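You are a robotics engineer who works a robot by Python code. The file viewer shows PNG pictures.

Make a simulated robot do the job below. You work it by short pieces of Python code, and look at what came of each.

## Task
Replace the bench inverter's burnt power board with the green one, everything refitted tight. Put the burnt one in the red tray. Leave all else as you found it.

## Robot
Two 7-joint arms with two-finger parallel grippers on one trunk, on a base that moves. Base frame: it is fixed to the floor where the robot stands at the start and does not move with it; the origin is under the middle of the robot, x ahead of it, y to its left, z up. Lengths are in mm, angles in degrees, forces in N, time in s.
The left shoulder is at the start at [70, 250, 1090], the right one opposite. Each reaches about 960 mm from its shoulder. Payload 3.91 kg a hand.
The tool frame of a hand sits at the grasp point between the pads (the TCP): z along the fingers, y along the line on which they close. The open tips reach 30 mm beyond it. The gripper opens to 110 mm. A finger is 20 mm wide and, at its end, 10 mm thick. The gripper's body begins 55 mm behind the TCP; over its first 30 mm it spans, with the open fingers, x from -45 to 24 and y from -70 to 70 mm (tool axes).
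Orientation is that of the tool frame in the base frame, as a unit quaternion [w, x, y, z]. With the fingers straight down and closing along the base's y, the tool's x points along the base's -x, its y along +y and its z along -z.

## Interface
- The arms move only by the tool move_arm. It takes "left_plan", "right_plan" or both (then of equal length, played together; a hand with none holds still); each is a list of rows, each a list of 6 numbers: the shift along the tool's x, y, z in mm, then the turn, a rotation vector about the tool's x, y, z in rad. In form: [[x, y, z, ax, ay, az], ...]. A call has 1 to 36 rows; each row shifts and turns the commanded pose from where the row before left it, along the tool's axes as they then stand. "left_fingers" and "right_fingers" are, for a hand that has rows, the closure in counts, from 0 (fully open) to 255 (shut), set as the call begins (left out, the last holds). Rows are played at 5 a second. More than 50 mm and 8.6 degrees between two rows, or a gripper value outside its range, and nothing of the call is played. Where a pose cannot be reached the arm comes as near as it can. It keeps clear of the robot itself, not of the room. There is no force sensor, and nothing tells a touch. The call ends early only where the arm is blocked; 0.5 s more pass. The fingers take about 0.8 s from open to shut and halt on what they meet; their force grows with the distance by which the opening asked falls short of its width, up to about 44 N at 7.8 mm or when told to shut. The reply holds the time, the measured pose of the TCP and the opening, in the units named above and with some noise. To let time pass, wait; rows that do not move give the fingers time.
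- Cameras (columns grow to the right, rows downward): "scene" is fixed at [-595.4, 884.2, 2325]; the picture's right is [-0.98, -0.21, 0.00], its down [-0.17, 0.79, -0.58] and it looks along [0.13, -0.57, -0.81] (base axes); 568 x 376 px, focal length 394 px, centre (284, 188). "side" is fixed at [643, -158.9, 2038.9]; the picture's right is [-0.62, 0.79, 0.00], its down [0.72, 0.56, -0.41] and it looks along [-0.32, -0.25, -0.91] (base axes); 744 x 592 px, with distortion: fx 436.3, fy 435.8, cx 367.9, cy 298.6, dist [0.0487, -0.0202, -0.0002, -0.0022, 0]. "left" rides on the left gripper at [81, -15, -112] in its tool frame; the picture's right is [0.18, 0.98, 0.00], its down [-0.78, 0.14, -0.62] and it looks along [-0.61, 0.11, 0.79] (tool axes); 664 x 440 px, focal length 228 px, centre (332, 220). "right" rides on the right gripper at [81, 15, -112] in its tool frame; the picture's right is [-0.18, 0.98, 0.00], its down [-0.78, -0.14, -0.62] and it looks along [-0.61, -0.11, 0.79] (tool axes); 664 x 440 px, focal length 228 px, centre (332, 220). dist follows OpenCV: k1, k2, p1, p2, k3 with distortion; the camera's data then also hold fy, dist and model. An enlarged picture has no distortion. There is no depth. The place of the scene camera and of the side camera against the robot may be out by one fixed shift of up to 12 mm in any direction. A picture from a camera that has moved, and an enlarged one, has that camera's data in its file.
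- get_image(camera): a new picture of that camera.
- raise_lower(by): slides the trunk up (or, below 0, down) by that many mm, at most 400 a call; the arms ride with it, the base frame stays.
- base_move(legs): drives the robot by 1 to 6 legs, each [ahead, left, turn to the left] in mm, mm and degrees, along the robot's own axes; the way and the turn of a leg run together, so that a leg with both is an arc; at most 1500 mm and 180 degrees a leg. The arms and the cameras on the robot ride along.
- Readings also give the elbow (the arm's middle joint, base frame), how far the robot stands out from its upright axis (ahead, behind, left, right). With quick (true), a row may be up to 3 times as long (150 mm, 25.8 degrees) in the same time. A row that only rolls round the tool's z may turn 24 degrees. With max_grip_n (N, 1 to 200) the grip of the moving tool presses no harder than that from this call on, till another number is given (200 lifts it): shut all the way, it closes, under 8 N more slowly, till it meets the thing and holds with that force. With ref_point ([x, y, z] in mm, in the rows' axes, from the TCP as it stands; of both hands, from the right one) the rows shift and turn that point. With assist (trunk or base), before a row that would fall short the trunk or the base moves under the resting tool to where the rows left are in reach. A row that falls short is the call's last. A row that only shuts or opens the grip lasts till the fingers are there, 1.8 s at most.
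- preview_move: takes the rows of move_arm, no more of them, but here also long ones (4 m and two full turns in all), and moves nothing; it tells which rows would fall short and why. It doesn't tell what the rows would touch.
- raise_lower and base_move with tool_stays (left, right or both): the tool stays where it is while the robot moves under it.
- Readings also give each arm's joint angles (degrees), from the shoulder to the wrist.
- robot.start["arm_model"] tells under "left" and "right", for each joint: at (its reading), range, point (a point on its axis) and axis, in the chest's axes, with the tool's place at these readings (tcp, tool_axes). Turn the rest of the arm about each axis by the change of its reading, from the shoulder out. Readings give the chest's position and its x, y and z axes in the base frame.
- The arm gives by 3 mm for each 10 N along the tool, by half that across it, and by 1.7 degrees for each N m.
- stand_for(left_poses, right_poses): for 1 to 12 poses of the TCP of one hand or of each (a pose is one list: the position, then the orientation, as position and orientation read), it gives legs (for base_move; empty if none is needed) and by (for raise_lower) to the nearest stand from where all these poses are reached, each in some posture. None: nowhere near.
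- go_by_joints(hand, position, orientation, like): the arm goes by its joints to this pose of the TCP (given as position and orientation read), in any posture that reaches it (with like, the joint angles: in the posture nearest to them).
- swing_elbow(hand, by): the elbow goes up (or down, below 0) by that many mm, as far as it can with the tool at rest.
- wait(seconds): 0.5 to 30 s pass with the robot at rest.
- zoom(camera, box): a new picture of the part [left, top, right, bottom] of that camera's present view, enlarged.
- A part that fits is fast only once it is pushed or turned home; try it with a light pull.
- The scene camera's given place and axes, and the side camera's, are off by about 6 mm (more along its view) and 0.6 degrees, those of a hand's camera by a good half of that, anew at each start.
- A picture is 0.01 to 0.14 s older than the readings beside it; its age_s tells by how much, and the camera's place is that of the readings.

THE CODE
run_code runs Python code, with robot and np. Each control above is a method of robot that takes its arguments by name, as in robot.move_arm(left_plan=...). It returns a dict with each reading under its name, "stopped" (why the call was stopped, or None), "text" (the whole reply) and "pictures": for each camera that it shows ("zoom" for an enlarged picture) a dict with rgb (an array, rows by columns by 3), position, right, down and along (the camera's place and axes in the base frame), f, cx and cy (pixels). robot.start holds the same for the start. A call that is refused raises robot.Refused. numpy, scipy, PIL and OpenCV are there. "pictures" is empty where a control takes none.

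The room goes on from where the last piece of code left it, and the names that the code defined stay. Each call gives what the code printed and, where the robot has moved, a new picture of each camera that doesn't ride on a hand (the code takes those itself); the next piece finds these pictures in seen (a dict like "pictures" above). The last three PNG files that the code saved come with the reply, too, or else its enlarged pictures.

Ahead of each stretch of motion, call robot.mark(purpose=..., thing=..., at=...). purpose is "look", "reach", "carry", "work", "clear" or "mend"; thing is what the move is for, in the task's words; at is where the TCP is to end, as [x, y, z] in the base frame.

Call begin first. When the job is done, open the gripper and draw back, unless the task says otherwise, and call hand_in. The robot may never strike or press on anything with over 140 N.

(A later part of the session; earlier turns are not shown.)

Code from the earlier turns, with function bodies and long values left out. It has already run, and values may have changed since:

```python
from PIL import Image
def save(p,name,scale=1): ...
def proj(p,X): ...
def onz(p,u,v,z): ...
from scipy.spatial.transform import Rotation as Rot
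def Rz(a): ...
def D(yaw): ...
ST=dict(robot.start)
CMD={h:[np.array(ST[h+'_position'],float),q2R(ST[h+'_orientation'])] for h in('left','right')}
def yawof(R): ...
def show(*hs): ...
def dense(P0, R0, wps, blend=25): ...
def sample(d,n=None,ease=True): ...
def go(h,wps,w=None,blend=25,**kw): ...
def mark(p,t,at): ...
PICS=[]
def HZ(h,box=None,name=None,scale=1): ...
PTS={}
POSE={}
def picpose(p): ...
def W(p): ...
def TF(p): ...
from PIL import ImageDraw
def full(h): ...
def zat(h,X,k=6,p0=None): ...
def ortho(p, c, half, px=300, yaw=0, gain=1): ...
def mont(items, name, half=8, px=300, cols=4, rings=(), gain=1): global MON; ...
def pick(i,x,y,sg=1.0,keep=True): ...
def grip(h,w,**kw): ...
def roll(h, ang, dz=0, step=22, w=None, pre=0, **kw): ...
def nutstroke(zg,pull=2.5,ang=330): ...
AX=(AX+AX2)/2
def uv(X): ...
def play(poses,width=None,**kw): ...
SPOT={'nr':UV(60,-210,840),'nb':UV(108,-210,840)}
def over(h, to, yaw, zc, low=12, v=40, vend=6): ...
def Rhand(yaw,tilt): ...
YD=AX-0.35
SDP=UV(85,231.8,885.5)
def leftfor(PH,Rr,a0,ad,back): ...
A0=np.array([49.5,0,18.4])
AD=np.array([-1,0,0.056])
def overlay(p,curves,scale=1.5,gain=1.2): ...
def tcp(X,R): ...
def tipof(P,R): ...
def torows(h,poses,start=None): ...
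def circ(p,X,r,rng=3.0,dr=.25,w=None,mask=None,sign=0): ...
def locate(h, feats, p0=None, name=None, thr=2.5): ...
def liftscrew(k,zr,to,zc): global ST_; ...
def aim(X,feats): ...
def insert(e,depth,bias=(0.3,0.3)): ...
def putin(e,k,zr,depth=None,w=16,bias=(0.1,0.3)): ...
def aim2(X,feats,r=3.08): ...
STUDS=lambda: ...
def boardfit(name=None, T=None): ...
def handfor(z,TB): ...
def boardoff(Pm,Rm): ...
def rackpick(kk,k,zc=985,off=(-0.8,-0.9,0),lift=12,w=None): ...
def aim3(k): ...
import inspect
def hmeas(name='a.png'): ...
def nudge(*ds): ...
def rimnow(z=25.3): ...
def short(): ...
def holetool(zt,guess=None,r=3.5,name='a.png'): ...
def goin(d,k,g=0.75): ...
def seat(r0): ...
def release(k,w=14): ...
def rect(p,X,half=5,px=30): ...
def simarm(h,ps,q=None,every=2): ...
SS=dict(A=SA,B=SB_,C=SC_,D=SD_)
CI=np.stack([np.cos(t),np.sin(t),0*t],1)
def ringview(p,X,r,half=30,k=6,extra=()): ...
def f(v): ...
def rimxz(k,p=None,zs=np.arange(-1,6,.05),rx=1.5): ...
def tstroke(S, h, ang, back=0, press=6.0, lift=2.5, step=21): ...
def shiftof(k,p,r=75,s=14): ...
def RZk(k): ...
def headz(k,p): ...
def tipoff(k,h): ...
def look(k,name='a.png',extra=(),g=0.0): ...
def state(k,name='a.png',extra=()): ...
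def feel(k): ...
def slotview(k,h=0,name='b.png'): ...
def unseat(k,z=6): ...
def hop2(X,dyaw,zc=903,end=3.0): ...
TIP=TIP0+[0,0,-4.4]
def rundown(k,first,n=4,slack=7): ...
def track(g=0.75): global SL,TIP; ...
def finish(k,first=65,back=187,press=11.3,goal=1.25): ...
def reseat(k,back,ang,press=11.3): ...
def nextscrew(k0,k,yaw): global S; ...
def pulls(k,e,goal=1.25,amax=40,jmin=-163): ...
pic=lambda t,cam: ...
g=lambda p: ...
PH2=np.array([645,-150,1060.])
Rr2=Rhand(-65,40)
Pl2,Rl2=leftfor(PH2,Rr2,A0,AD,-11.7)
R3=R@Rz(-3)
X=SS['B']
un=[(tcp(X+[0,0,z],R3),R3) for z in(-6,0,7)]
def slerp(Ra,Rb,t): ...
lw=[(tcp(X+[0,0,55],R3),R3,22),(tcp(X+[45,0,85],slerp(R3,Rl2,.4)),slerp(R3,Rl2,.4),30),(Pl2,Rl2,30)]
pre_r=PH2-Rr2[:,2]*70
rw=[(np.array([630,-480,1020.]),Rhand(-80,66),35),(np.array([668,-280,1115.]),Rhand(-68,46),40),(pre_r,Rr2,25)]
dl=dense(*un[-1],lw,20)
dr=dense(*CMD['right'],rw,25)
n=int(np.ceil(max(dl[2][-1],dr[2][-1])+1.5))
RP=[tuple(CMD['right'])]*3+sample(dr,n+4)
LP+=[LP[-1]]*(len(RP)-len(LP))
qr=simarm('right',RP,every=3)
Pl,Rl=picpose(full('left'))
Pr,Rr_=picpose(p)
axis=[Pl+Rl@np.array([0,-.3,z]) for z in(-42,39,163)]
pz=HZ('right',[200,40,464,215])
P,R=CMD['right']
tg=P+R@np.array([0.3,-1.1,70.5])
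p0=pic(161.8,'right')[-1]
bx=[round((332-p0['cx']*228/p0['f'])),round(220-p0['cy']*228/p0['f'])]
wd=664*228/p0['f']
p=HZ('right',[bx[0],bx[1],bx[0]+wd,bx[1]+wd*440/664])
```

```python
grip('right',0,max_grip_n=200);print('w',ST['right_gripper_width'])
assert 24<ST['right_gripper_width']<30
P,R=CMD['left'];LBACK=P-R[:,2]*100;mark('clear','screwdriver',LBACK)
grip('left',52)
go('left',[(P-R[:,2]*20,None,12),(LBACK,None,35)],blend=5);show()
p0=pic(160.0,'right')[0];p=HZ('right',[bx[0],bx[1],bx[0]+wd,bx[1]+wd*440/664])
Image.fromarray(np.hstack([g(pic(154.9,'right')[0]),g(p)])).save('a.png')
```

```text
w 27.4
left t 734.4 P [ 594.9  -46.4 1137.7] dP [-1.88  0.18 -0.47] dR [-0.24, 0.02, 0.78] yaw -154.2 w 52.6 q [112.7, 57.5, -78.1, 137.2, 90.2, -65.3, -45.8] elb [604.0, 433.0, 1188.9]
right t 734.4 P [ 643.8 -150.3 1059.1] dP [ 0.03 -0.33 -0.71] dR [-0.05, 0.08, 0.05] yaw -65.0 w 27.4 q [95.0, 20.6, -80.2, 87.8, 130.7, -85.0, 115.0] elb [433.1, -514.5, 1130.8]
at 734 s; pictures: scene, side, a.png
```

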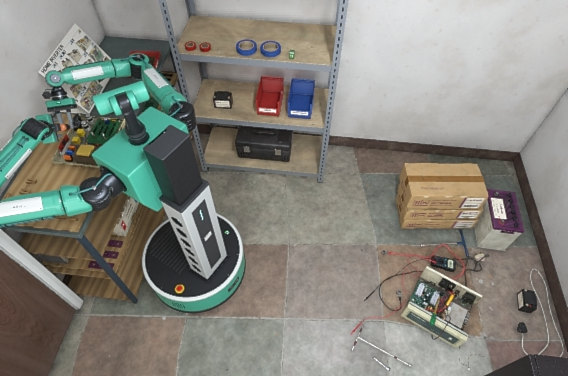

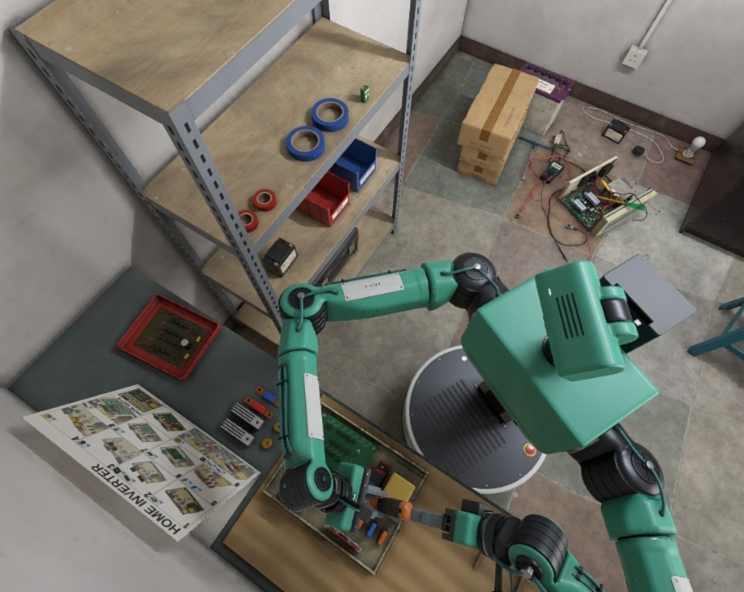

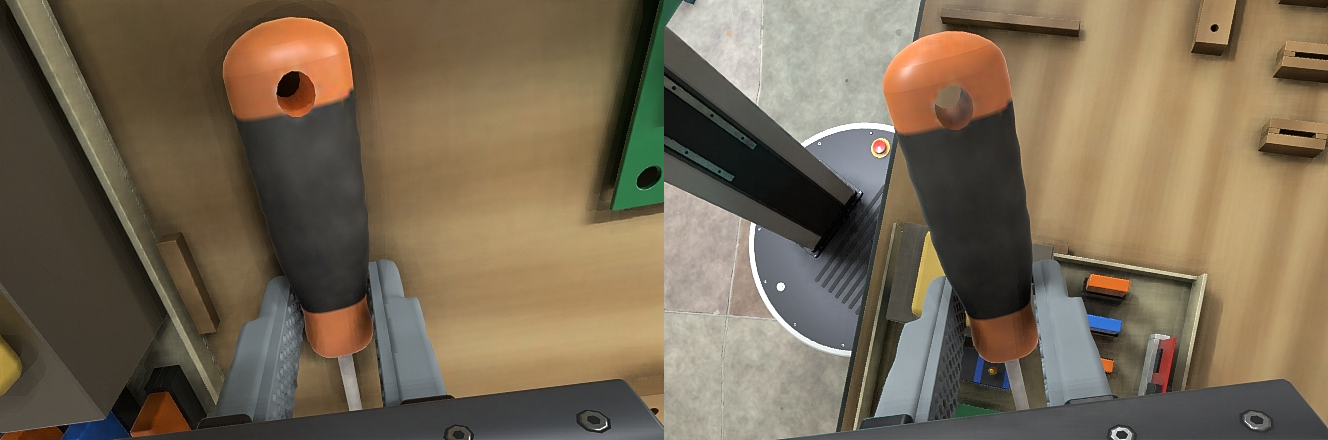

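```python
tg=SDP+[-2,0,1.0]
lw=[(np.array([590,60,1150.]),None,42),(np.array([610,270,1120.]),D(195),42)]
rw=[(np.array([642,-110,1050.]),Rhand(-45,28),30),(np.r_[tg[:2],975]+[0,-10,0],D(YD-3),35),(tg+[0,0,40],D(YD),28),(tg+[0,0,9],None,15),(tg,None,5)]
LP=sample(dense(*CMD['left'],lw,25));RP=[tuple(CMD['right'])]*2+sample(dense(*CMD['right'],rw,15));LP+=[LP[-1]]*(len(RP)-len(LP))
print([round(np.linalg.norm(a[0]-b[0]-b[1]@[78,0,17])) for a,b in zip(LP,RP)])
print([(uv(b[0]+b[1]@[78,0,31]).round().tolist(),round((b[0]+b[1]@[-128,0,29])[2])) for b in RP[8:]])
t=robot.preview_move(left_plan=torows('left',LP),right_plan=torows('right',RP))['text'];print(t)
simarm('left',LP[:14],every=4)
assert 'every row is in reach' in t
mark('carry','screwdriver',tg);play({'left':LP,'right':RP});show()
p=HZ('right',[bx[0],bx[1],bx[0]+wd,bx[1]+wd*440/664]);Image.fromarray(np.hstack([g(pic(154.9,'right')[0]),g(p)])).save('a.png')
```

```text
[76, 111, 142, 165, 186, 211, 238, 267, 296, 319, 330, 334, 340, 348, 360, 368, 377, 381, 383, 384]
[([8.0, 213.0, 1007.0], 954), ([5.0, 217.0, 991.0], 952), ([3.0, 220.0, 976.0], 950), ([3.0, 223.0, 960.0], 948), ([4.0, 224.0, 944.0], 945), ([4.0, 229.0, 920.0], 922), ([5.0, 231.0, 895.0], 897), ([5.0, 232.0, 881.0], 883), ([5.0, 232.0, 866.0], 868), ([5.0, 232.0, 860.0], 862), ([5.0, 232.0, 857.0], 859), ([5.0, 232.0, 856.0], 858)]
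every row is in reach
0 [112.  61. -77. 137.  93. -65. -50.] e 0.0 elb [ 593.  454. 1179.] wr [ 537.  100. 1271.] post 885
4 [115.  80. -73. 136. 115. -81. -75.] e 0.0 elb [ 501.  542. 1136.] wr [ 552.  213. 1298.] post 999
8 [ 115.   84.  -75.  127.  119. -112.  -92.] e 0.0 elb [ 480.  556. 1124.] wr [ 598.  260. 1313.] post 1054
12 [ 162.   84. -126.  126.  118. -115.  -99.] e 0.0 elb [ 457.  564. 1145.] wr [ 610.  270. 1310.] post 1066
13 [ 162.   84. -126.  126.  118. -115.  -99.] e 0.0 elb [ 457.  564. 1145.] wr [ 610.  270. 1310.] post 1066
left t 739.5 P [ 604.9  271.5 1118.9] dP [-5.1  1.5 -1.1] dR [0.13, -0.1, 0.74] yaw -164.3 w 52.6 q [169.5, 84.1, -131.8, 126.4, 118.9, -115.5, -98.0] elb [451.1, 563.9, 1142.4]
right t 739.5 P [634.2  -7.6 885.8] dP [-1.48  0.65 -0.7 ] dR [-0.11, -0.12, 0.07] yaw 5.8 w 27.4 q [94.1, -4.8, -96.2, 89.6, 93.9, -83.5, 67.9] elb [507.4, -356.5, 1116.5]
at 740 s; pictures: scene, side, a.png
```

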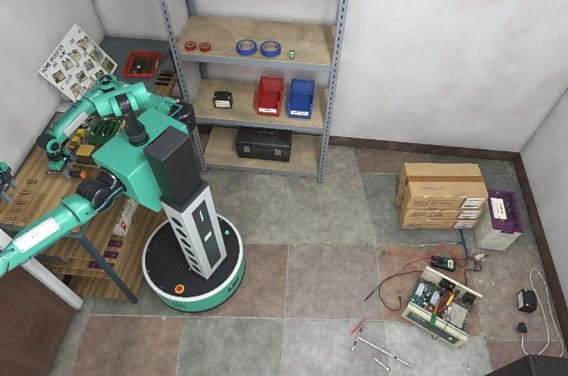

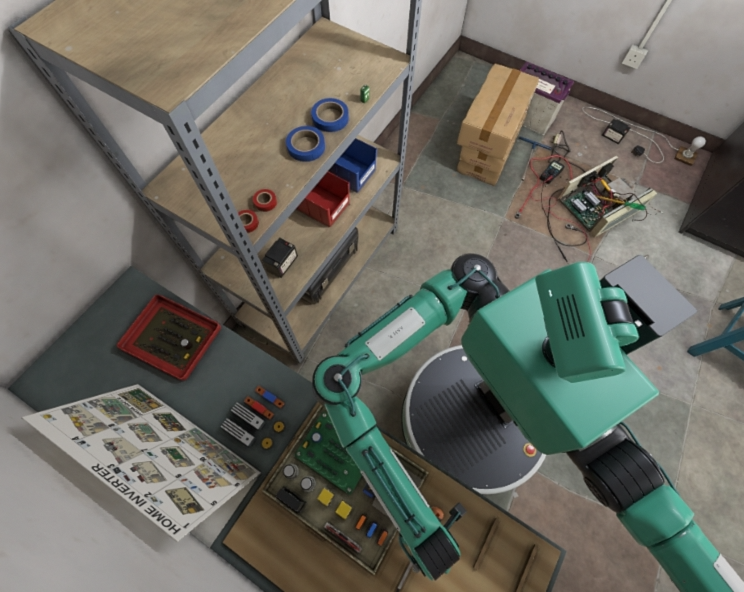

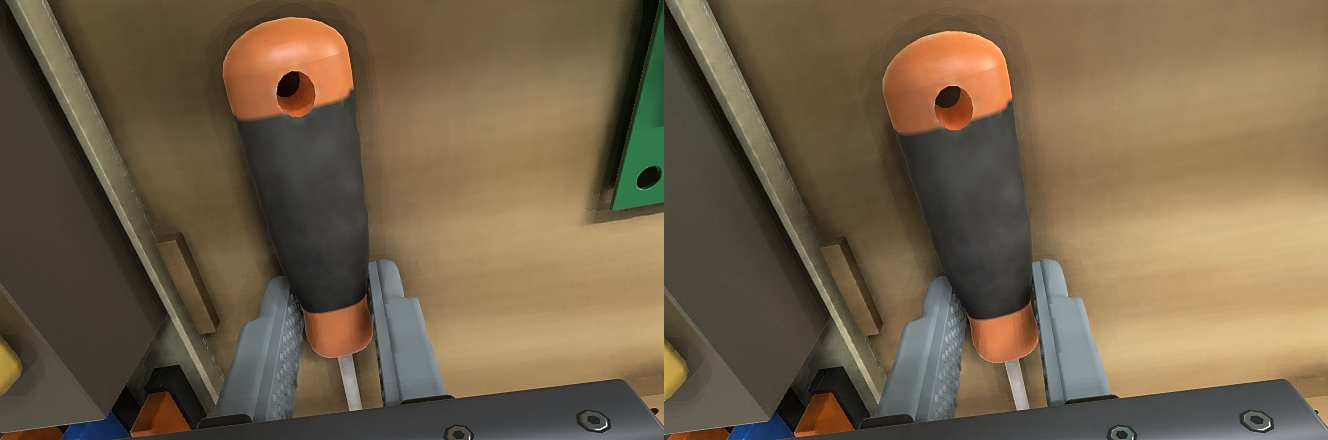

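```python
print(SPOT)
P,R=CMD['right'];mark('clear','screwdriver',P+[0,0,60]);grip('right',35)
p=HZ('right',[bx[0],bx[1],bx[0]+wd,bx[1]+wd*440/664],'b.png')
YS=AX-90;tg=np.r_[SPOT['s2'][:2],912];mark('reach','far heat sink',np.r_[tg[:2],884])
wp=[(P+[0,0,25],None,15)]+over('right',tg,YS,995,low=0,v=45)
ps=sample(dense(*CMD['right'],wp,20));simarm('right',ps,every=5)
go('right',wp,blend=20);show('right');p=full('right');save(p,'a.png',1.5)
```

```text
{'nr': array([ 659.39, -450.93,  840.  ]), 'nb': array([ 706.23, -447.14,  840.  ]), 'blue': array([ 617.14, -526.34,  840.  ]), 'red': array([ 656.18, -526.94,  840.  ]), 's2': array([ 732.85, -518.2 ,  840.  ]), 's1': array([ 687.78, -526.14,  840.  ])}
0 [ 94.  -4. -96.  89.  95. -84.  67.] e 0.0 elb [ 510. -355. 1122.] wr [ 636.   -8. 1084.] post 436
5 [101.   3. -90.  91. 101. -90.  72.] e 0.0 elb [ 489. -402. 1172.] wr [ 647.  -67. 1179.] post 385
10 [102.  24. -93.  90. 101. -92.  87.] e 0.0 elb [ 414. -527. 1170.] wr [ 687. -277. 1185.] post 246
15 [100.  34. -97.  73.  99. -91.  95.] e 0.0 elb [ 368. -575. 1153.] wr [ 724. -472. 1164.] post 196
19 [ 95.  34. -99.  68.  97. -86.  97.] e 0.0 elb [ 368. -580. 1123.] wr [ 733. -518. 1102.] post 192
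right t 744.4 P [ 733.2 -518.4  911.9] dP [ 0.35 -0.2  -0.1 ] dR [0.01, -0.16, 0.04] yaw -83.8 w 34.8 q [94.5, 34.6, -97.0, 68.6, 95.0, -87.0, 97.2] elb [367.2, -585.9, 1118.9]
at 744 s; pictures: scene, side, b.png, a.png
```

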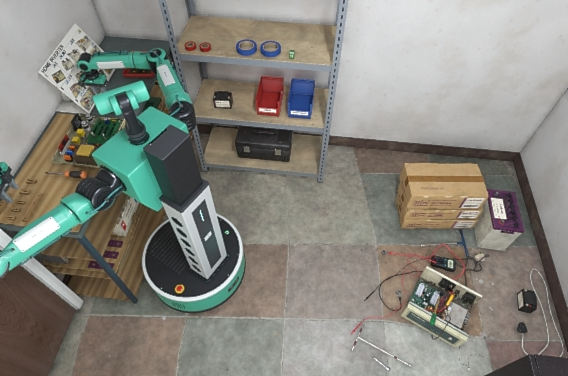

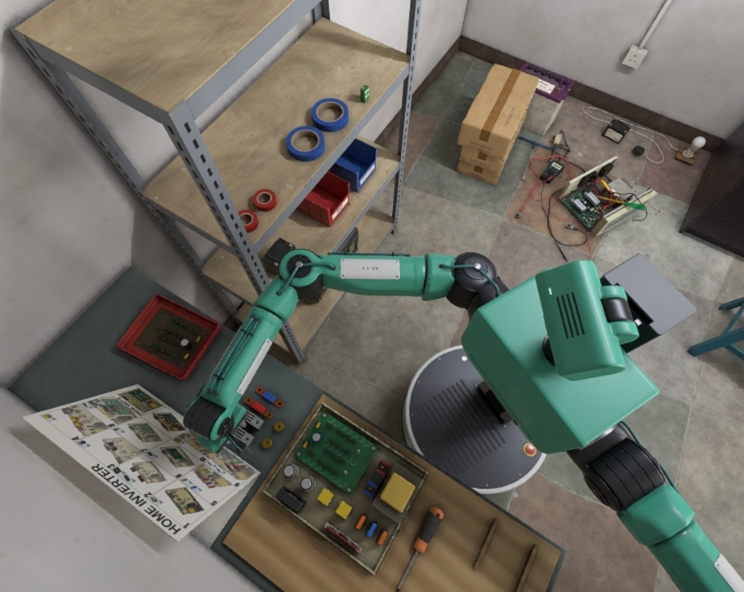

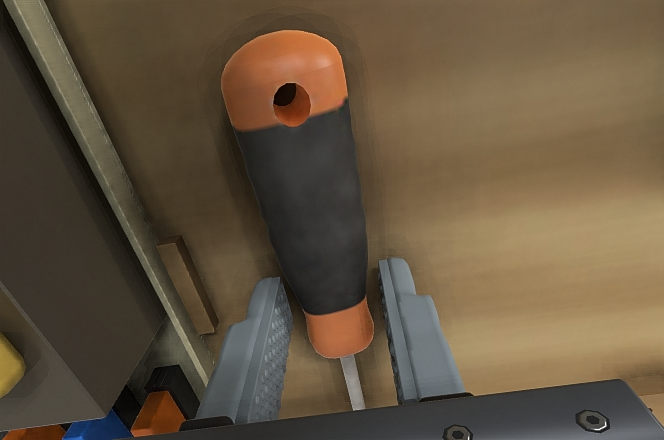

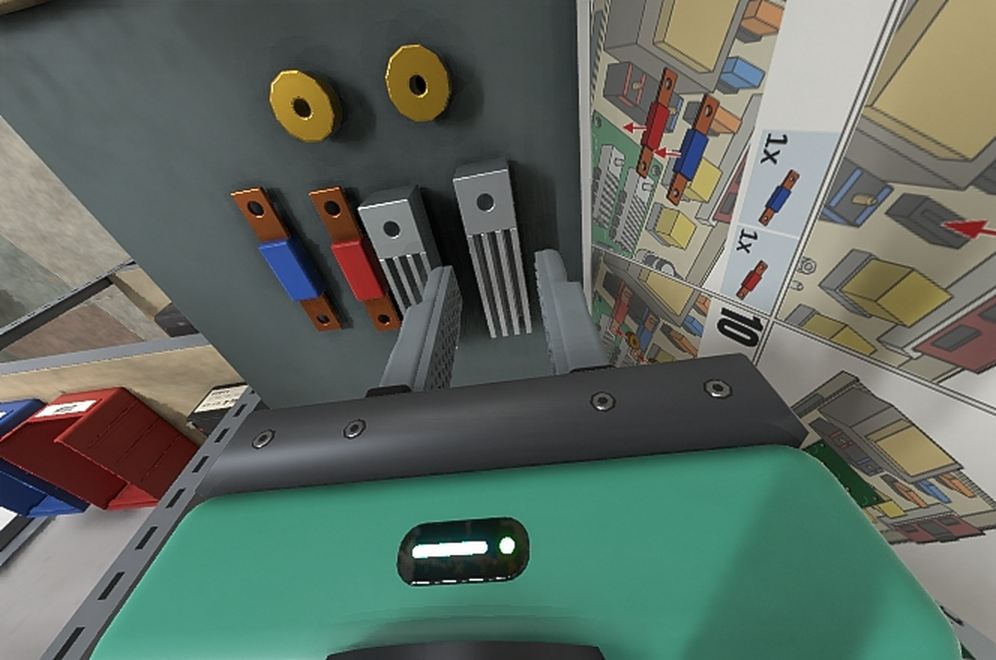

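```python
pm=full('right');PM=pm
def W_(u,v,z): return onz(W(pm),u/1.5,v/1.5,z)
G=dict(s2=W_(486,202,863.3),s1=W_(391,229,863.3),r0=W_(333,208,843.5),r1=W_(384,320,843.5),b0=W_(255,209,843.5),b1=W_(324,321,843.5),nr=W_(301,107,853.6),nb=W_(417,84,853.6))
its=[];MAT={}
for k,X in G.items():
    p=zat('right',X,6,pm);c,sc=circ(p,X,3.5 if k[0]!='n' else 3.0,rng=2,sign=1);MAT[k]=c;print(k,c,uv(c),round(sc,1));its.append((p,k,c,14))
mont(its,'a.png',px=330,cols=4,rings=(3.5,))
p=HZ('right',[190,80,412,240]);c=MAT['s2']-28*np.array([-np.sin(np.radians(AX)),np.cos(np.radians(AX)),0])
mont([(p,'s2',c,50),(p,'s1',c+MAT['s1']-MAT['s2'],50)],'b.png',px=700,cols=2)
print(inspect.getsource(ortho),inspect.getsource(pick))
```

```text
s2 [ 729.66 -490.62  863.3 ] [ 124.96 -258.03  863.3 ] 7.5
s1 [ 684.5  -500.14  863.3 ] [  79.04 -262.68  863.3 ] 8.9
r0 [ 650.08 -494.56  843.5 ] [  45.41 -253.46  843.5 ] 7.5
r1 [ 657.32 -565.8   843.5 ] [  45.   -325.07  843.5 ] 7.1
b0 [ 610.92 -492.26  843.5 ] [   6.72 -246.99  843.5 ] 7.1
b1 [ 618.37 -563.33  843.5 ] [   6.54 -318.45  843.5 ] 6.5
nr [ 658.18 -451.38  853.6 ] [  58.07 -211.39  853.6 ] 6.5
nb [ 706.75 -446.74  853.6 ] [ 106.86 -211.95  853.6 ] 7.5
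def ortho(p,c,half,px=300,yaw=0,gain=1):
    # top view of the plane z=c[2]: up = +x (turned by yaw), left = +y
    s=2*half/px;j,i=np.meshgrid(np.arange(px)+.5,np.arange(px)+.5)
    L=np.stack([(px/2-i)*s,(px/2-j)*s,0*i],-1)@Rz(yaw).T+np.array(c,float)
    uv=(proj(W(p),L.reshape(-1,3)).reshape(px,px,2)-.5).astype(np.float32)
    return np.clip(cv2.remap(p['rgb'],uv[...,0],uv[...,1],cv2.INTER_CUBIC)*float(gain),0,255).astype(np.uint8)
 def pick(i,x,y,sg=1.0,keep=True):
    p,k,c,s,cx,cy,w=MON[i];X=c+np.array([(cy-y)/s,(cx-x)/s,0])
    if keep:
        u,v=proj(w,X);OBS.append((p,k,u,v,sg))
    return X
at 744 s; pictures: a.png, b.png
```

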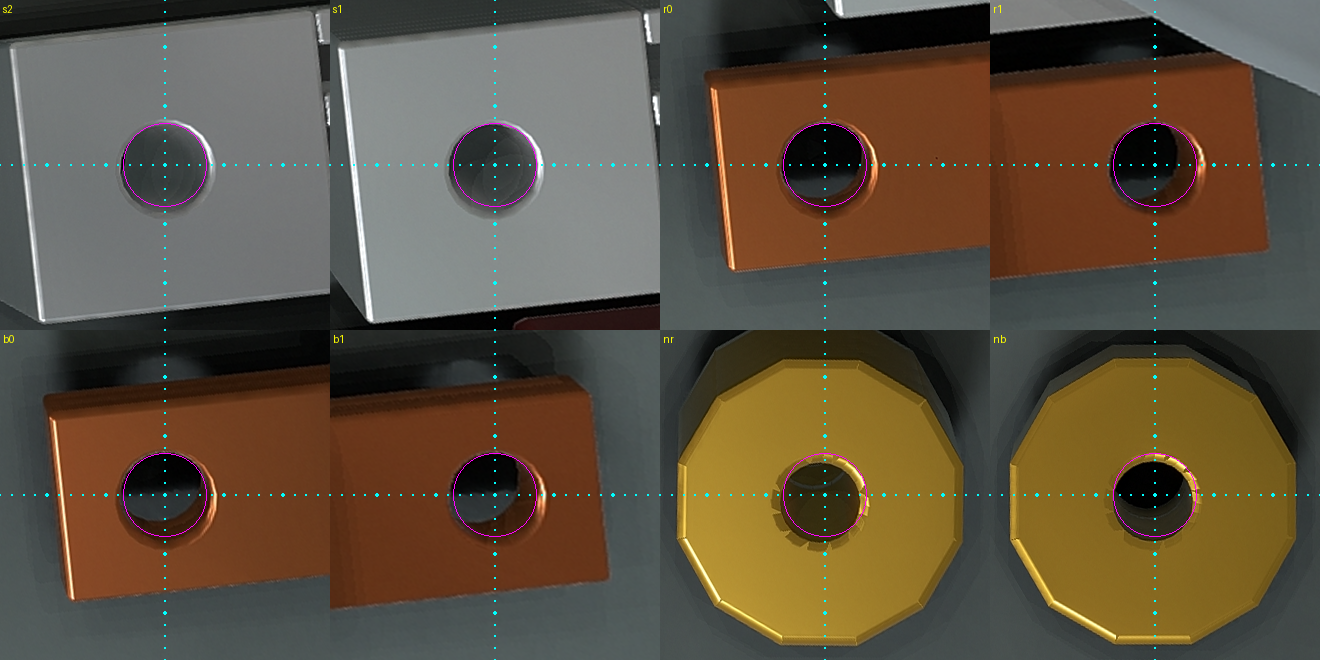

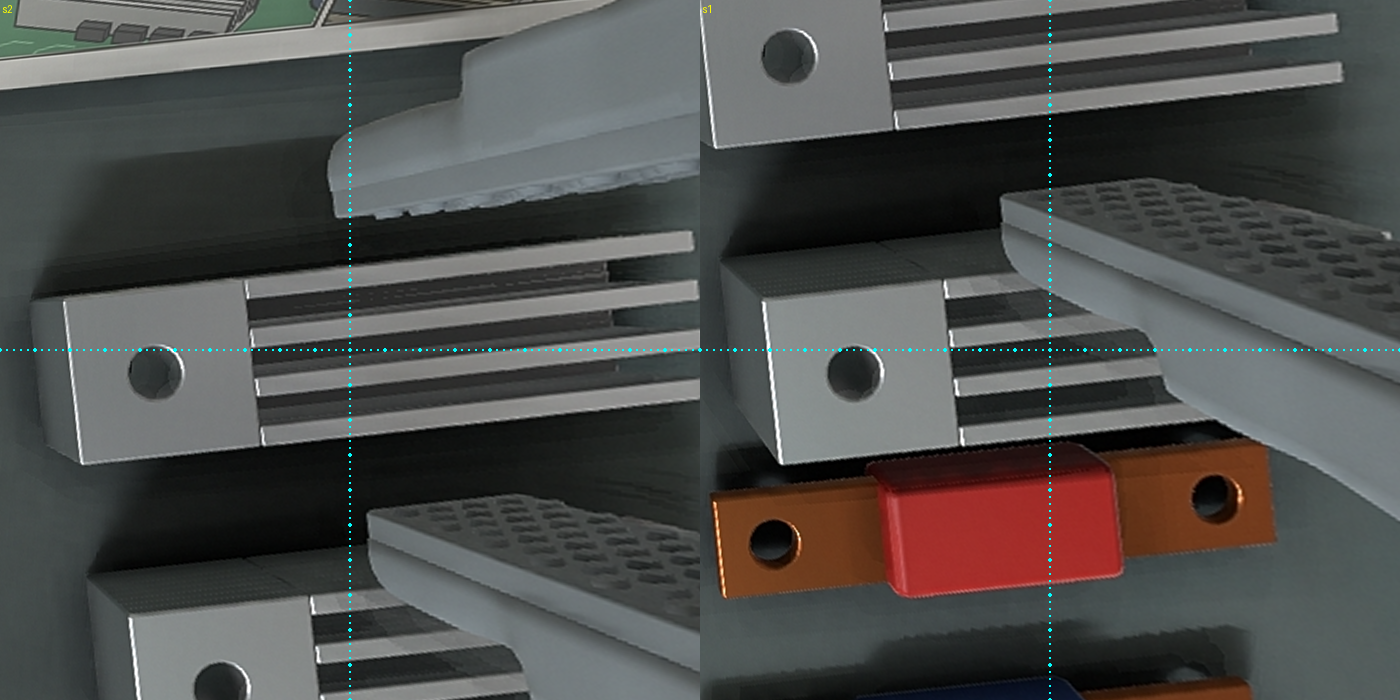

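```python
VV=np.array([-np.sin(np.radians(AX)),np.cos(np.radians(AX)),0]);UU=np.array([VV[1],-VV[0],0])
def sinkhole(zt,name='a.png'):
    p=HZ('right',[265,70,376,144]);q=TF(p);c,sc=circ(p,[28,0,zt],3.7,rng=3,w=q,sign=1,dr=.3)
    im=Image.fromarray(np.clip(p['rgb']*1.2,0,255).astype(np.uint8));dr=ImageDraw.Draw(im)
    for x,y in proj(q,c+CI*3.7): dr.ellipse([x-1,y-1,x+1,y+1],fill=(255,0,255))
    for sy in(-11.7,11.7): dr.line([tuple(x) for x in proj(q,np.array([c+[12.7,sy,0],c+[-13,sy,0]]))],fill=(0,255,255))
    im.save(name);return c,sc
tg=np.r_[(MAT['s2']-28*VV)[:2],883.7];go('right',[(tg+[0,0,8],None,14),(tg,None,7)],blend=3)
grip('right',0,max_grip_n=200);show('right');zt=picpose(full('right'))[0][2]-863.3
SH,sc=sinkhole(zt);print(SH,sc)
```

```text
right t 746.7 P [ 732.9 -518.   884.6] dP [0.25 0.46 0.9 ] dR [0.09, -0.08, 0.2] yaw -83.7 w 23.3 q [93.0, 34.5, -98.7, 68.6, 94.8, -84.2, 97.2] elb [368.4, -586.1, 1108.4]
[28.55  2.75 20.59] 2.3762216567993164
at 747 s; pictures: scene, side, a.png
```

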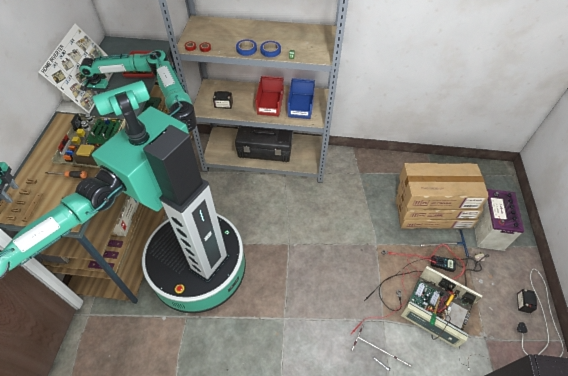

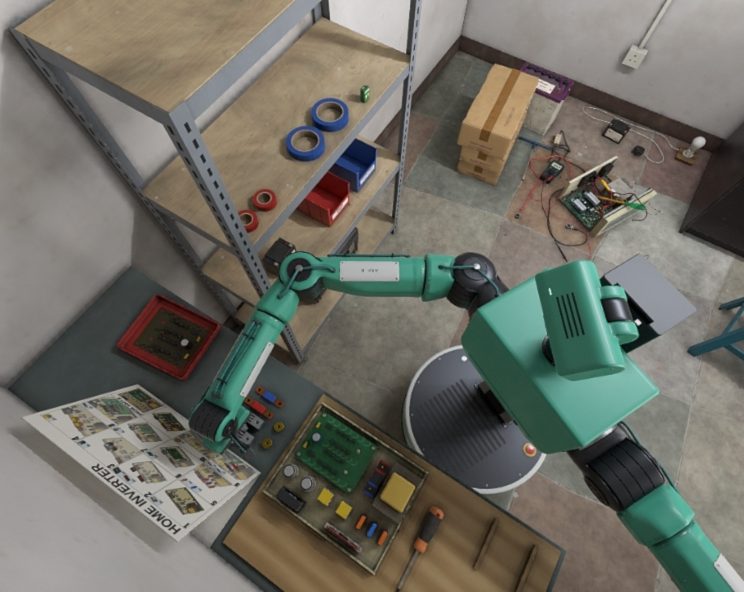

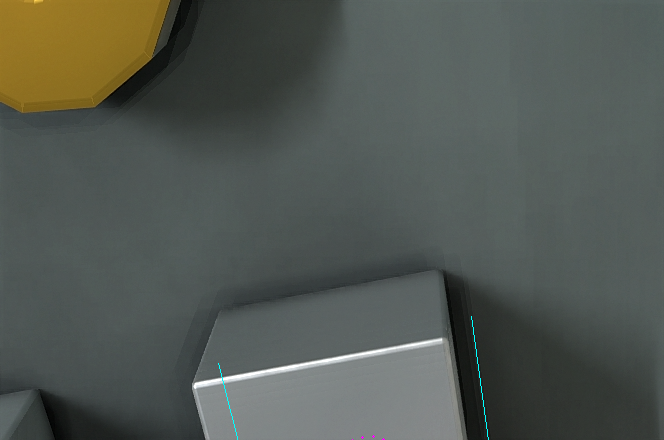

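```python
def sinkhole(zt,name='a.png'):
    p=HZ('right',[265,115,376,189]);q=TF(p);c,sc=circ(p,[28,0,zt],3.7,rng=3,w=q,sign=1,dr=.3)
    im=Image.fromarray(np.clip(p['rgb']*1.2,0,255).astype(np.uint8));dr=ImageDraw.Draw(im)
    for x,y in proj(q,c+CI*3.7): dr.ellipse([x-1,y-1,x+1,y+1],fill=(255,0,255))
    for sy in(-11.7,11.7): dr.line([tuple(x) for x in proj(q,np.array([c+[12.7,sy,0],c+[-13,sy,0]]))],fill=(0,255,255))
    im.save(name);return c,sc
SH,sc=sinkhole(zt,'b.png');print(SH,sc)
assert sc>5 and abs(SH[1])<1.2
def sinkover(k,nm):
    global SH
    R=D(YS);tg=PTS[k]+[0,0,23.2+3.5]-R@SH;P=CMD['right'][0]
    mark('carry',nm,tg-[0,0,42])
    go('right',[(P+[0,0,30],None,15)]+over('right',tg,YS,985,low=6,v=42,vend=5),blend=12);show('right')
    SH2,sc=sinkhole(SH[2],'b.png');print(SH2,sc);SH=SH2
    other='sr' if k=='sb' else 'sb'
    Pm,Rm=locate('right',[(other,PTS[other],1.95,0),('pr',PTS['pr'],1.2,0),('pb',PTS['pb'],1.2,0),('B',SS['B'],2.65,1),('D',SS['D'],2.65,1)],name='c.png')
    e=Pm+Rm@(SH+[0,0,23.2])-PTS[k];print('hole-stud',e,'yaw',yawof(Rm)-YS)
    p=HZ('right',[200,60,432,214]);POSE[('right',p['t'])]=(Pm,Rm)
    overlay(p,[([PTS[k],PTS[k]-[0,0,38.8]],(255,0,255)),(PTS[k]-[0,0,38.8]+CI*3,(255,0,255))],1.5).save('a.png');return e
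e=sinkover('sb','far heat sink')
```

```text
[27.85  0.05 20.59] 10.034990310668945
right t 749.8 P [ 636.7 -267.2  953.7] dP [0.2  1.91 0.3 ] dR [0.09, -0.08, 0.2] yaw -83.7 w 23.3 q [101.5, 27.9, -96.6, 102.0, 99.5, -86.7, 136.8] elb [394.8, -550.4, 1161.4]
[27.9   0.1  20.59] 10.175107955932617
loc ['sr', 'pr', 'B', 'D'] [-0.38  0.21 -0.86] [-0.07, 0.07, -0.09] res [-0.4, -0.3, 0.9, -0.1, -1.0, 0.6, 0.1, -0.1]
hole-stud [-0.3   1.73  2.75] yaw 0.1012268239380063
at 750 s; pictures: scene, side, b.png, c.png, a.png
```

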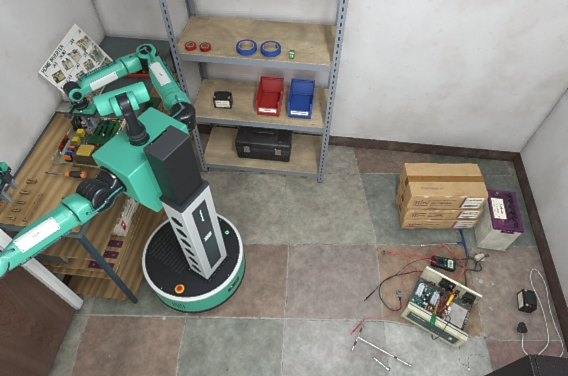

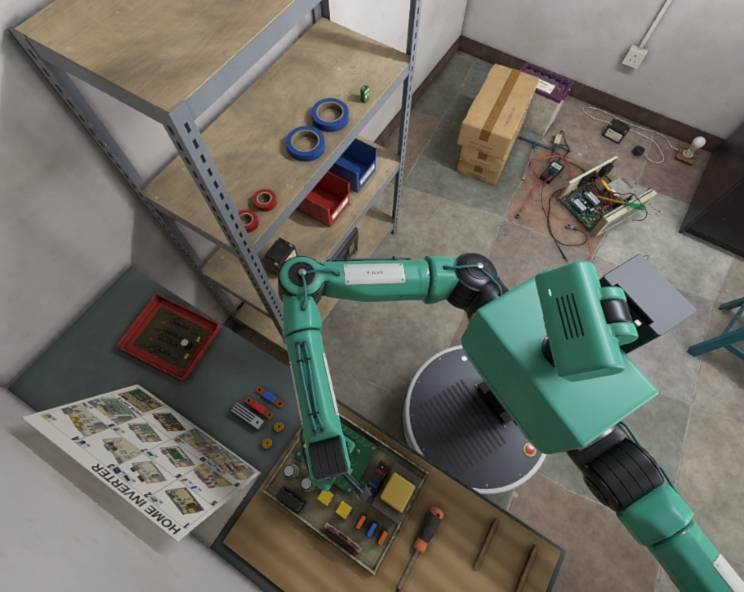

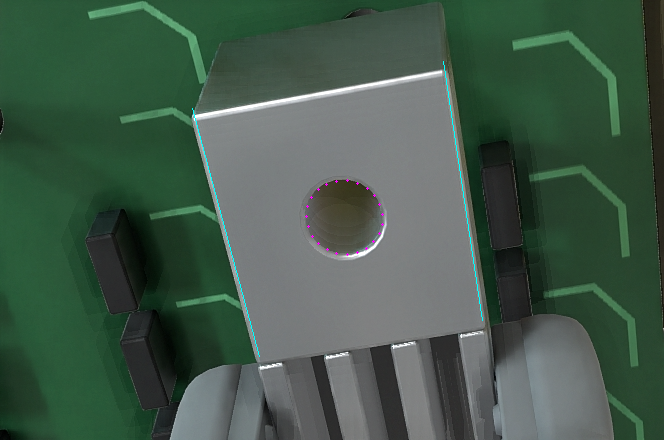

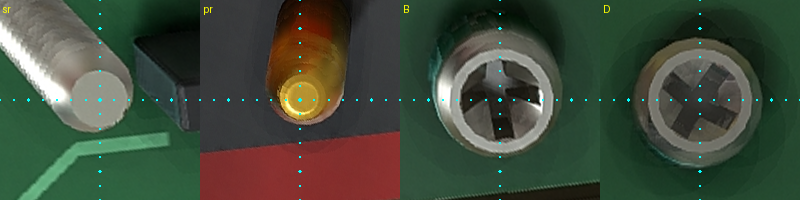

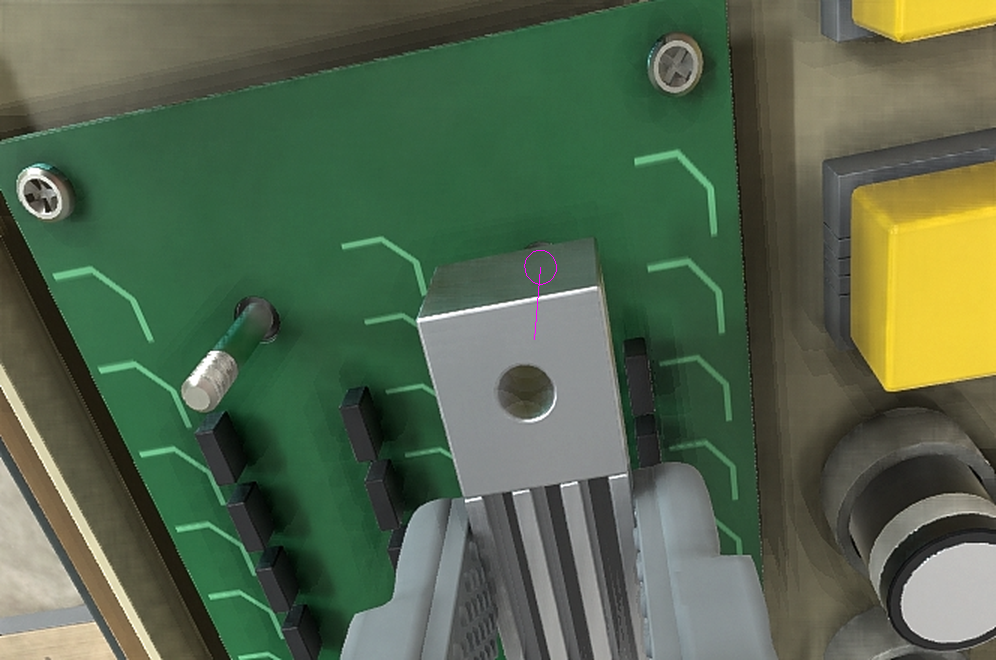

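```python
def sinkdown(k,e,g=0.78):
    c=np.array([-e[0]*g,-e[1]*g,0])
    nudge(c*.8+[0,0,-(e[2]-1.5)],c+[0,0,-(e[2]-.5)],c+[0,0,-e[2]-2],c+[0,0,-e[2]-5]);s=short();print('short',s)
    if s>2.0: return False
    dz=-(38.8-5)-0.6;nudge(*[[0,0,dz*t] for t in(.2,.45,.7,.87,.96,1)]);s=short();print('short',s,'sink top',picpose(full('right'))[0][2]-SH[2])
    HZ('right',[200,60,432,214],'a.png',1.5);print(sinkhole(SH[2],'b.png'));return True
ok=sinkdown('sb',e)
```

```text
right t 750.9 P [ 636.8 -269.3  944.3] dP [ 0.06  1.16 -1.35] dR [0.09, -0.08, 0.2] yaw -83.7 w 23.3 q [100.8, 28.1, -96.9, 102.0, 98.8, -86.2, 136.6] elb [394.4, -553.0, 1157.2]
short -0.2508264139453331
right t 752.6 P [ 635.6 -270.2  911.5] dP [-1.14  0.26  0.25] dR [0.01, -0.16, 0.2] yaw -83.7 w 23.3 q [97.9, 28.2, -98.3, 102.4, 95.6, -83.9, 137.1] elb [398.2, -554.7, 1140.1]
short -0.36959175562003566 sink top 890.2848524871672
(array([27.65,  2.8 , 20.59]), 3.739821195602417)
at 753 s; pictures: scene, side, a.png, b.png
```

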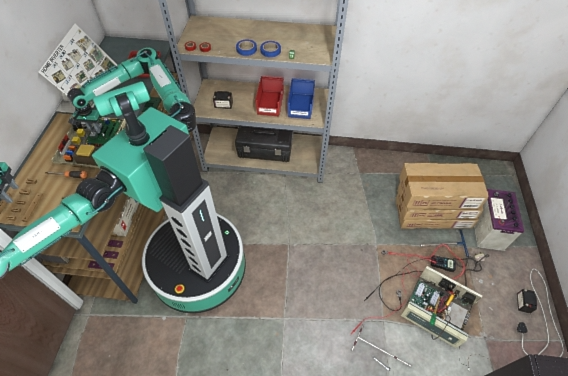

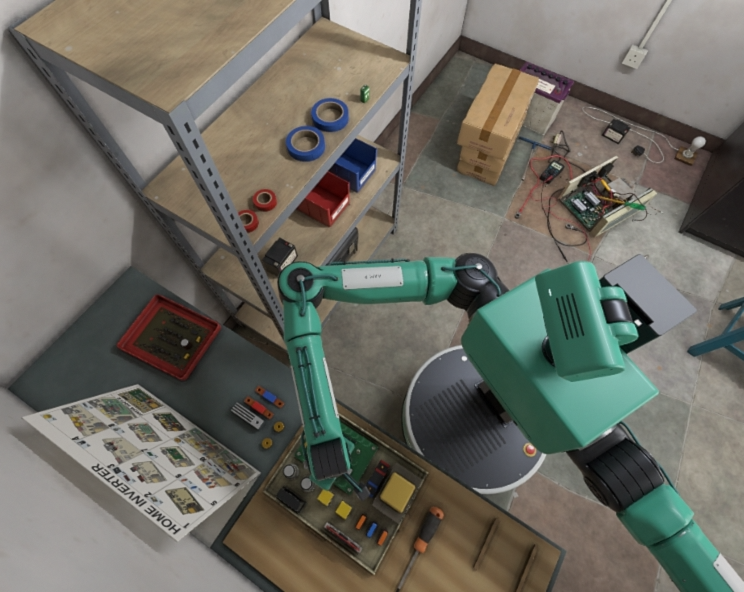

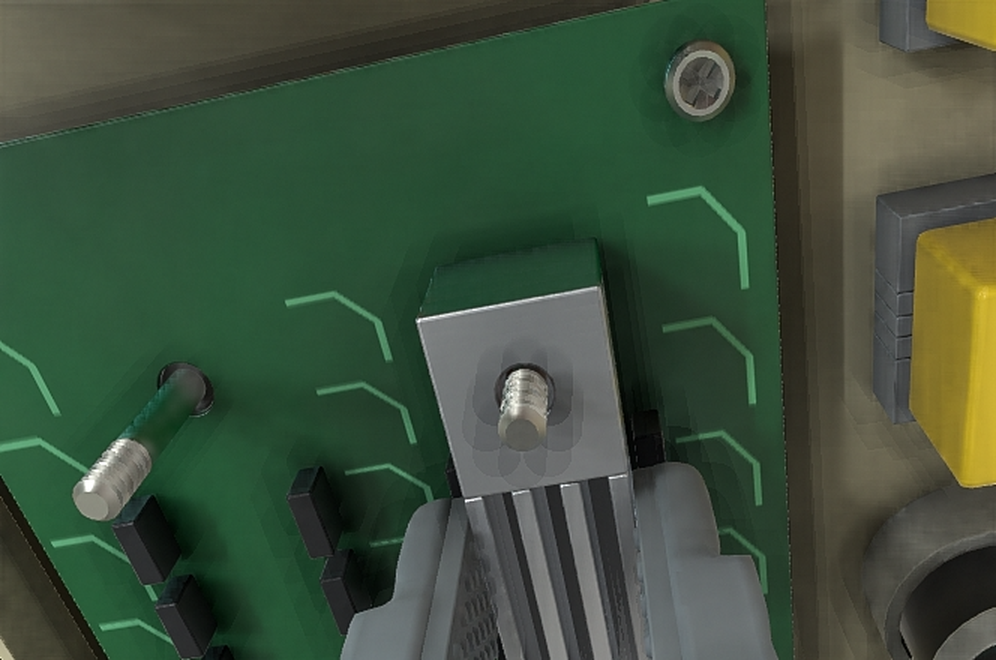

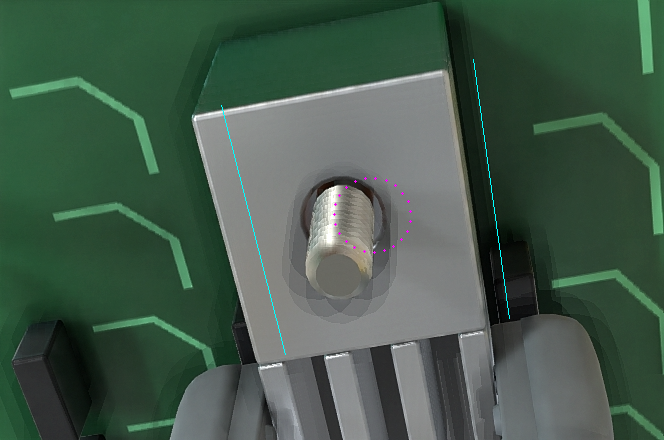

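```python
P,R=CMD['right'];mark('clear','far heat sink',P+[0,0,45]);play({'right':[(P+[0,0,-.6],R)]*2},{'right':35})
HZ('right',[200,60,432,214],'d.png',1)
tg=np.r_[(MAT['s1']-28*VV)[:2],883.7];mark('reach','near heat sink',tg)
go('right',[(P+[0,0,25],None,15)]+over('right',tg,YS,975,low=10,v=42,vend=7),blend=12);show('right')
zt=picpose(full('right'))[0][2]-863.3;c,sc=sinkhole(zt,'b.png');print(c,sc)
assert sc>5 and abs(c[1])<2 and abs(c[0]-28)<2.5
grip('right',0);show('right');zt=(zt+picpose(full('right'))[0][2]-863.3)/2
SH,sc=sinkhole(zt,'b.png');print(SH,sc)
assert sc>5 and abs(SH[1])<1.2
e=sinkover('sr','near heat sink')
```

```text
right t 756.5 P [ 687.4 -528.   883.9] dP [-0.09 -0.02  0.2 ] dR [-0.09, 0.24, 0.2] yaw -83.7 w 35.0 q [93.8, 41.6, -99.3, 78.7, 94.0, -83.8, 100.2] elb [324.7, -611.2, 1110.4]
[27.75  0.95 20.84] 10.093778610229492
right t 757.1 P [ 687.6 -528.1  883.7] dP [ 0.11 -0.12 -0.  ] dR [-0.26, 0.23, 0.2] yaw -83.7 w 22.9 q [93.8, 41.5, -99.3, 78.6, 94.0, -83.9, 100.2] elb [324.7, -611.2, 1110.4]
[27.8  -0.   20.77] 10.052072525024414
right t 760.4 P [ 581.4 -274.3  954.8] dP [0.63 0.75 1.25] dR [-0.26, 0.23, 0.2] yaw -83.7 w 22.9 q [102.3, 33.6, -95.6, 112.5, 99.9, -87.3, 141.7] elb [365.7, -574.8, 1161.7]
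[27.85  0.05 20.77] 8.646317481994629
loc ['sb', 'B', 'D'] [-0.5   0.01 -0.75] [-0.01, -0.03, 0.0] res [-0.4, -0.2, 0.1, 0.1, 0.3, 0.1]
hole-stud [-1.11  0.97  3.92] yaw 0.14154711763147532
at 760 s; pictures: scene, side, b.png, c.png, a.png
```

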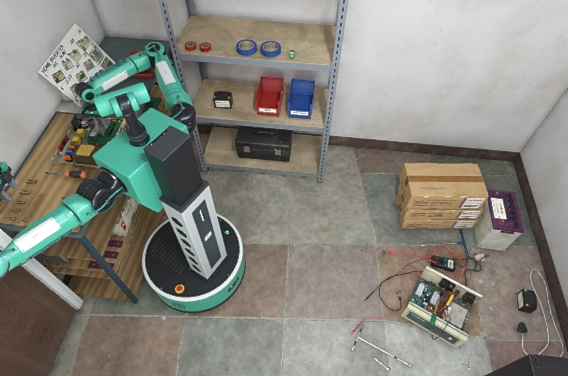

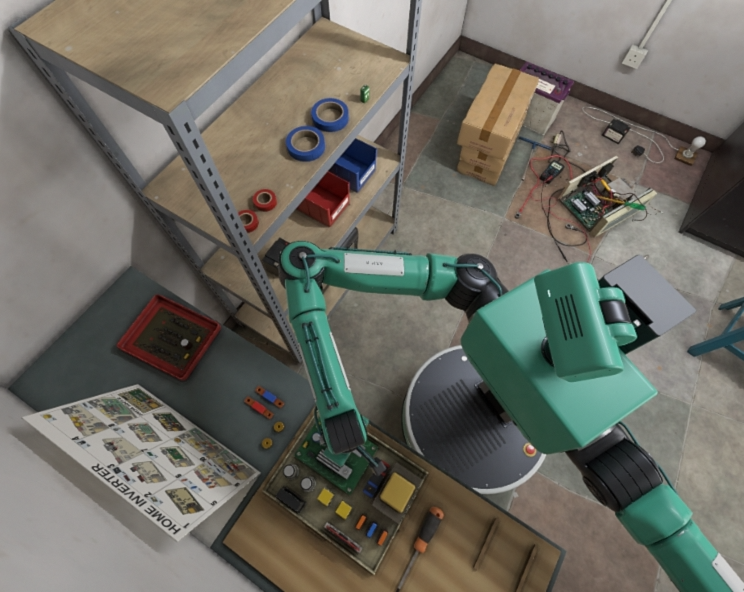

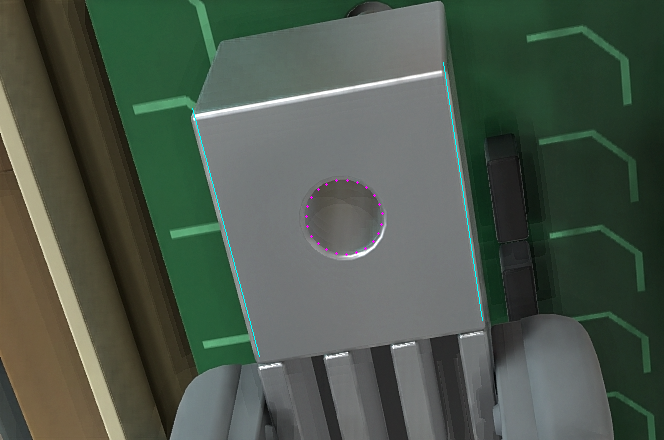

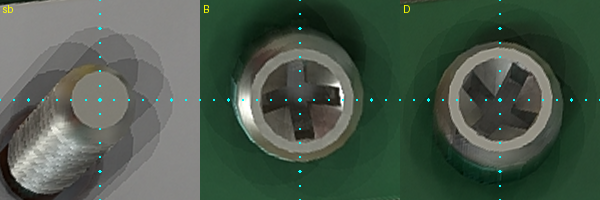

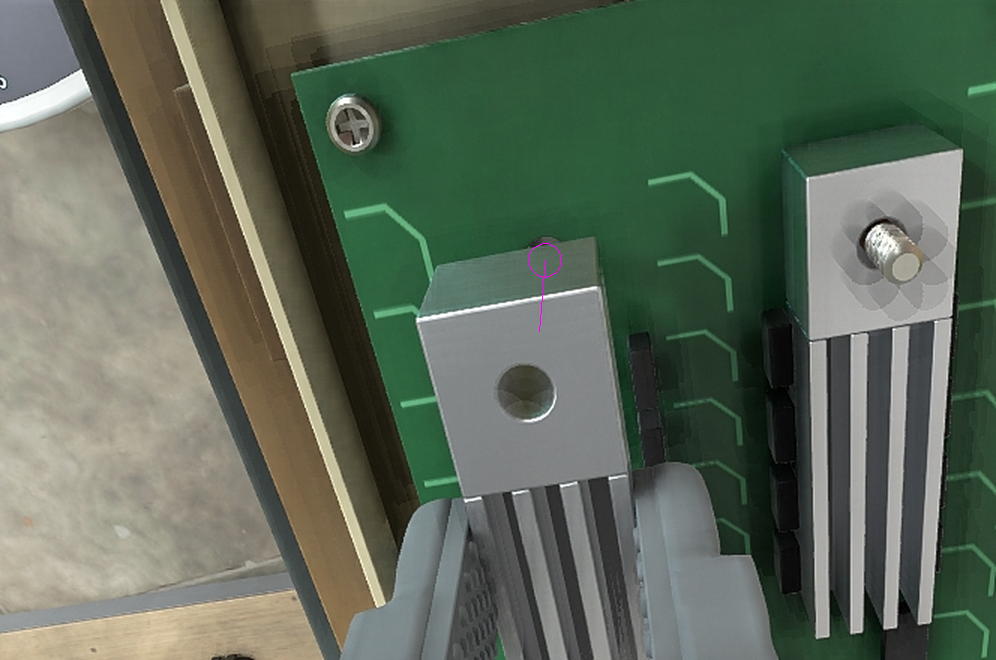

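```python
ok=sinkdown('sr',e)
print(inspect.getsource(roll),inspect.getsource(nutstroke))
last=None
for p in PICS:
    if 'cmd' in p and p['t']<135 and (p['t'],p['cam'])!=last and p['cam']=='right':
        last=(p['t'],p['cam']);R=p['cmd'][1];print(p['t'],uv(p['cmd'][0]).round(1),'yaw %.0f'%yawof(R),p['w'])
```

```text
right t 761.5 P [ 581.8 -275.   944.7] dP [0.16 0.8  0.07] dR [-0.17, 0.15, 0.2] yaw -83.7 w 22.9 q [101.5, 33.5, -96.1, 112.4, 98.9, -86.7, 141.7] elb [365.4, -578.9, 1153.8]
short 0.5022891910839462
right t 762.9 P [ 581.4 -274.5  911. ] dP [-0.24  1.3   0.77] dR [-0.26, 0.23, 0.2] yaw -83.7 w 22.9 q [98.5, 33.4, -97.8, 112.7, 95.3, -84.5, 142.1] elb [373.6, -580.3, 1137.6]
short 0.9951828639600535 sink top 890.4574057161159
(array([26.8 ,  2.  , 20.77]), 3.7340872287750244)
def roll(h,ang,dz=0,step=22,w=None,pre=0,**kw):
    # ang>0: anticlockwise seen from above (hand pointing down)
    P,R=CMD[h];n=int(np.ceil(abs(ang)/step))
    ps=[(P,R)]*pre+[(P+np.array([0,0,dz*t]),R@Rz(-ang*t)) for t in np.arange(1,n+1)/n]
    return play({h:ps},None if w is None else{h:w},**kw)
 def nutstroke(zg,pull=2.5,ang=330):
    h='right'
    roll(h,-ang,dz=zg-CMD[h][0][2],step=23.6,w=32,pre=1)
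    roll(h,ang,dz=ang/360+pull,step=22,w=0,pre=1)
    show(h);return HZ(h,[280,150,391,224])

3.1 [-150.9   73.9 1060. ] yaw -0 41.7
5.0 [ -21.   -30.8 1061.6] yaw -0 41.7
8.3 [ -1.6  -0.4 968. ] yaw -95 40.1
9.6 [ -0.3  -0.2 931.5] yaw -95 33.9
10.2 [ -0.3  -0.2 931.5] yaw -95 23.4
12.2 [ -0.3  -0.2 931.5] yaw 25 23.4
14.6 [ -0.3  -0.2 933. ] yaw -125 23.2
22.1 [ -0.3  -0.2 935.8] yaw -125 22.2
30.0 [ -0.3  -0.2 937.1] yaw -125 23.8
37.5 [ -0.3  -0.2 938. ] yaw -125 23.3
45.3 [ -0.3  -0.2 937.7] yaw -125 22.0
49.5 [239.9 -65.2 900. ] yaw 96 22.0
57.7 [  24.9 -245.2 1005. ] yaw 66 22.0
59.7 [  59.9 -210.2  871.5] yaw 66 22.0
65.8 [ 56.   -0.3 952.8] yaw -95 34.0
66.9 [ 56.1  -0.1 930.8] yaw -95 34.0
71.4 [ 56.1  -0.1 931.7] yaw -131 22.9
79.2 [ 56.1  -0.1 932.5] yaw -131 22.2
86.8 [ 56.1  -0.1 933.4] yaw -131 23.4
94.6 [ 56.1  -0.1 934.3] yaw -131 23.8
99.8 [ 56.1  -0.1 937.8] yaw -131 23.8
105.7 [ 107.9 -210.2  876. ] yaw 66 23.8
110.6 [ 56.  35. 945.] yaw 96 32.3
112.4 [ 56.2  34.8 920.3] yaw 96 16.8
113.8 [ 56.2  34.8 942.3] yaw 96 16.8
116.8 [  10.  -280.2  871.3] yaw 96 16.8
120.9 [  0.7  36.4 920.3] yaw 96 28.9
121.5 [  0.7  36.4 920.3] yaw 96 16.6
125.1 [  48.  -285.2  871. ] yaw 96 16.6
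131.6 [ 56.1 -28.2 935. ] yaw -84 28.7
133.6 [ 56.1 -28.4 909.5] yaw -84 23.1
at 763 s; pictures: scene, side, a.png, b.png
```

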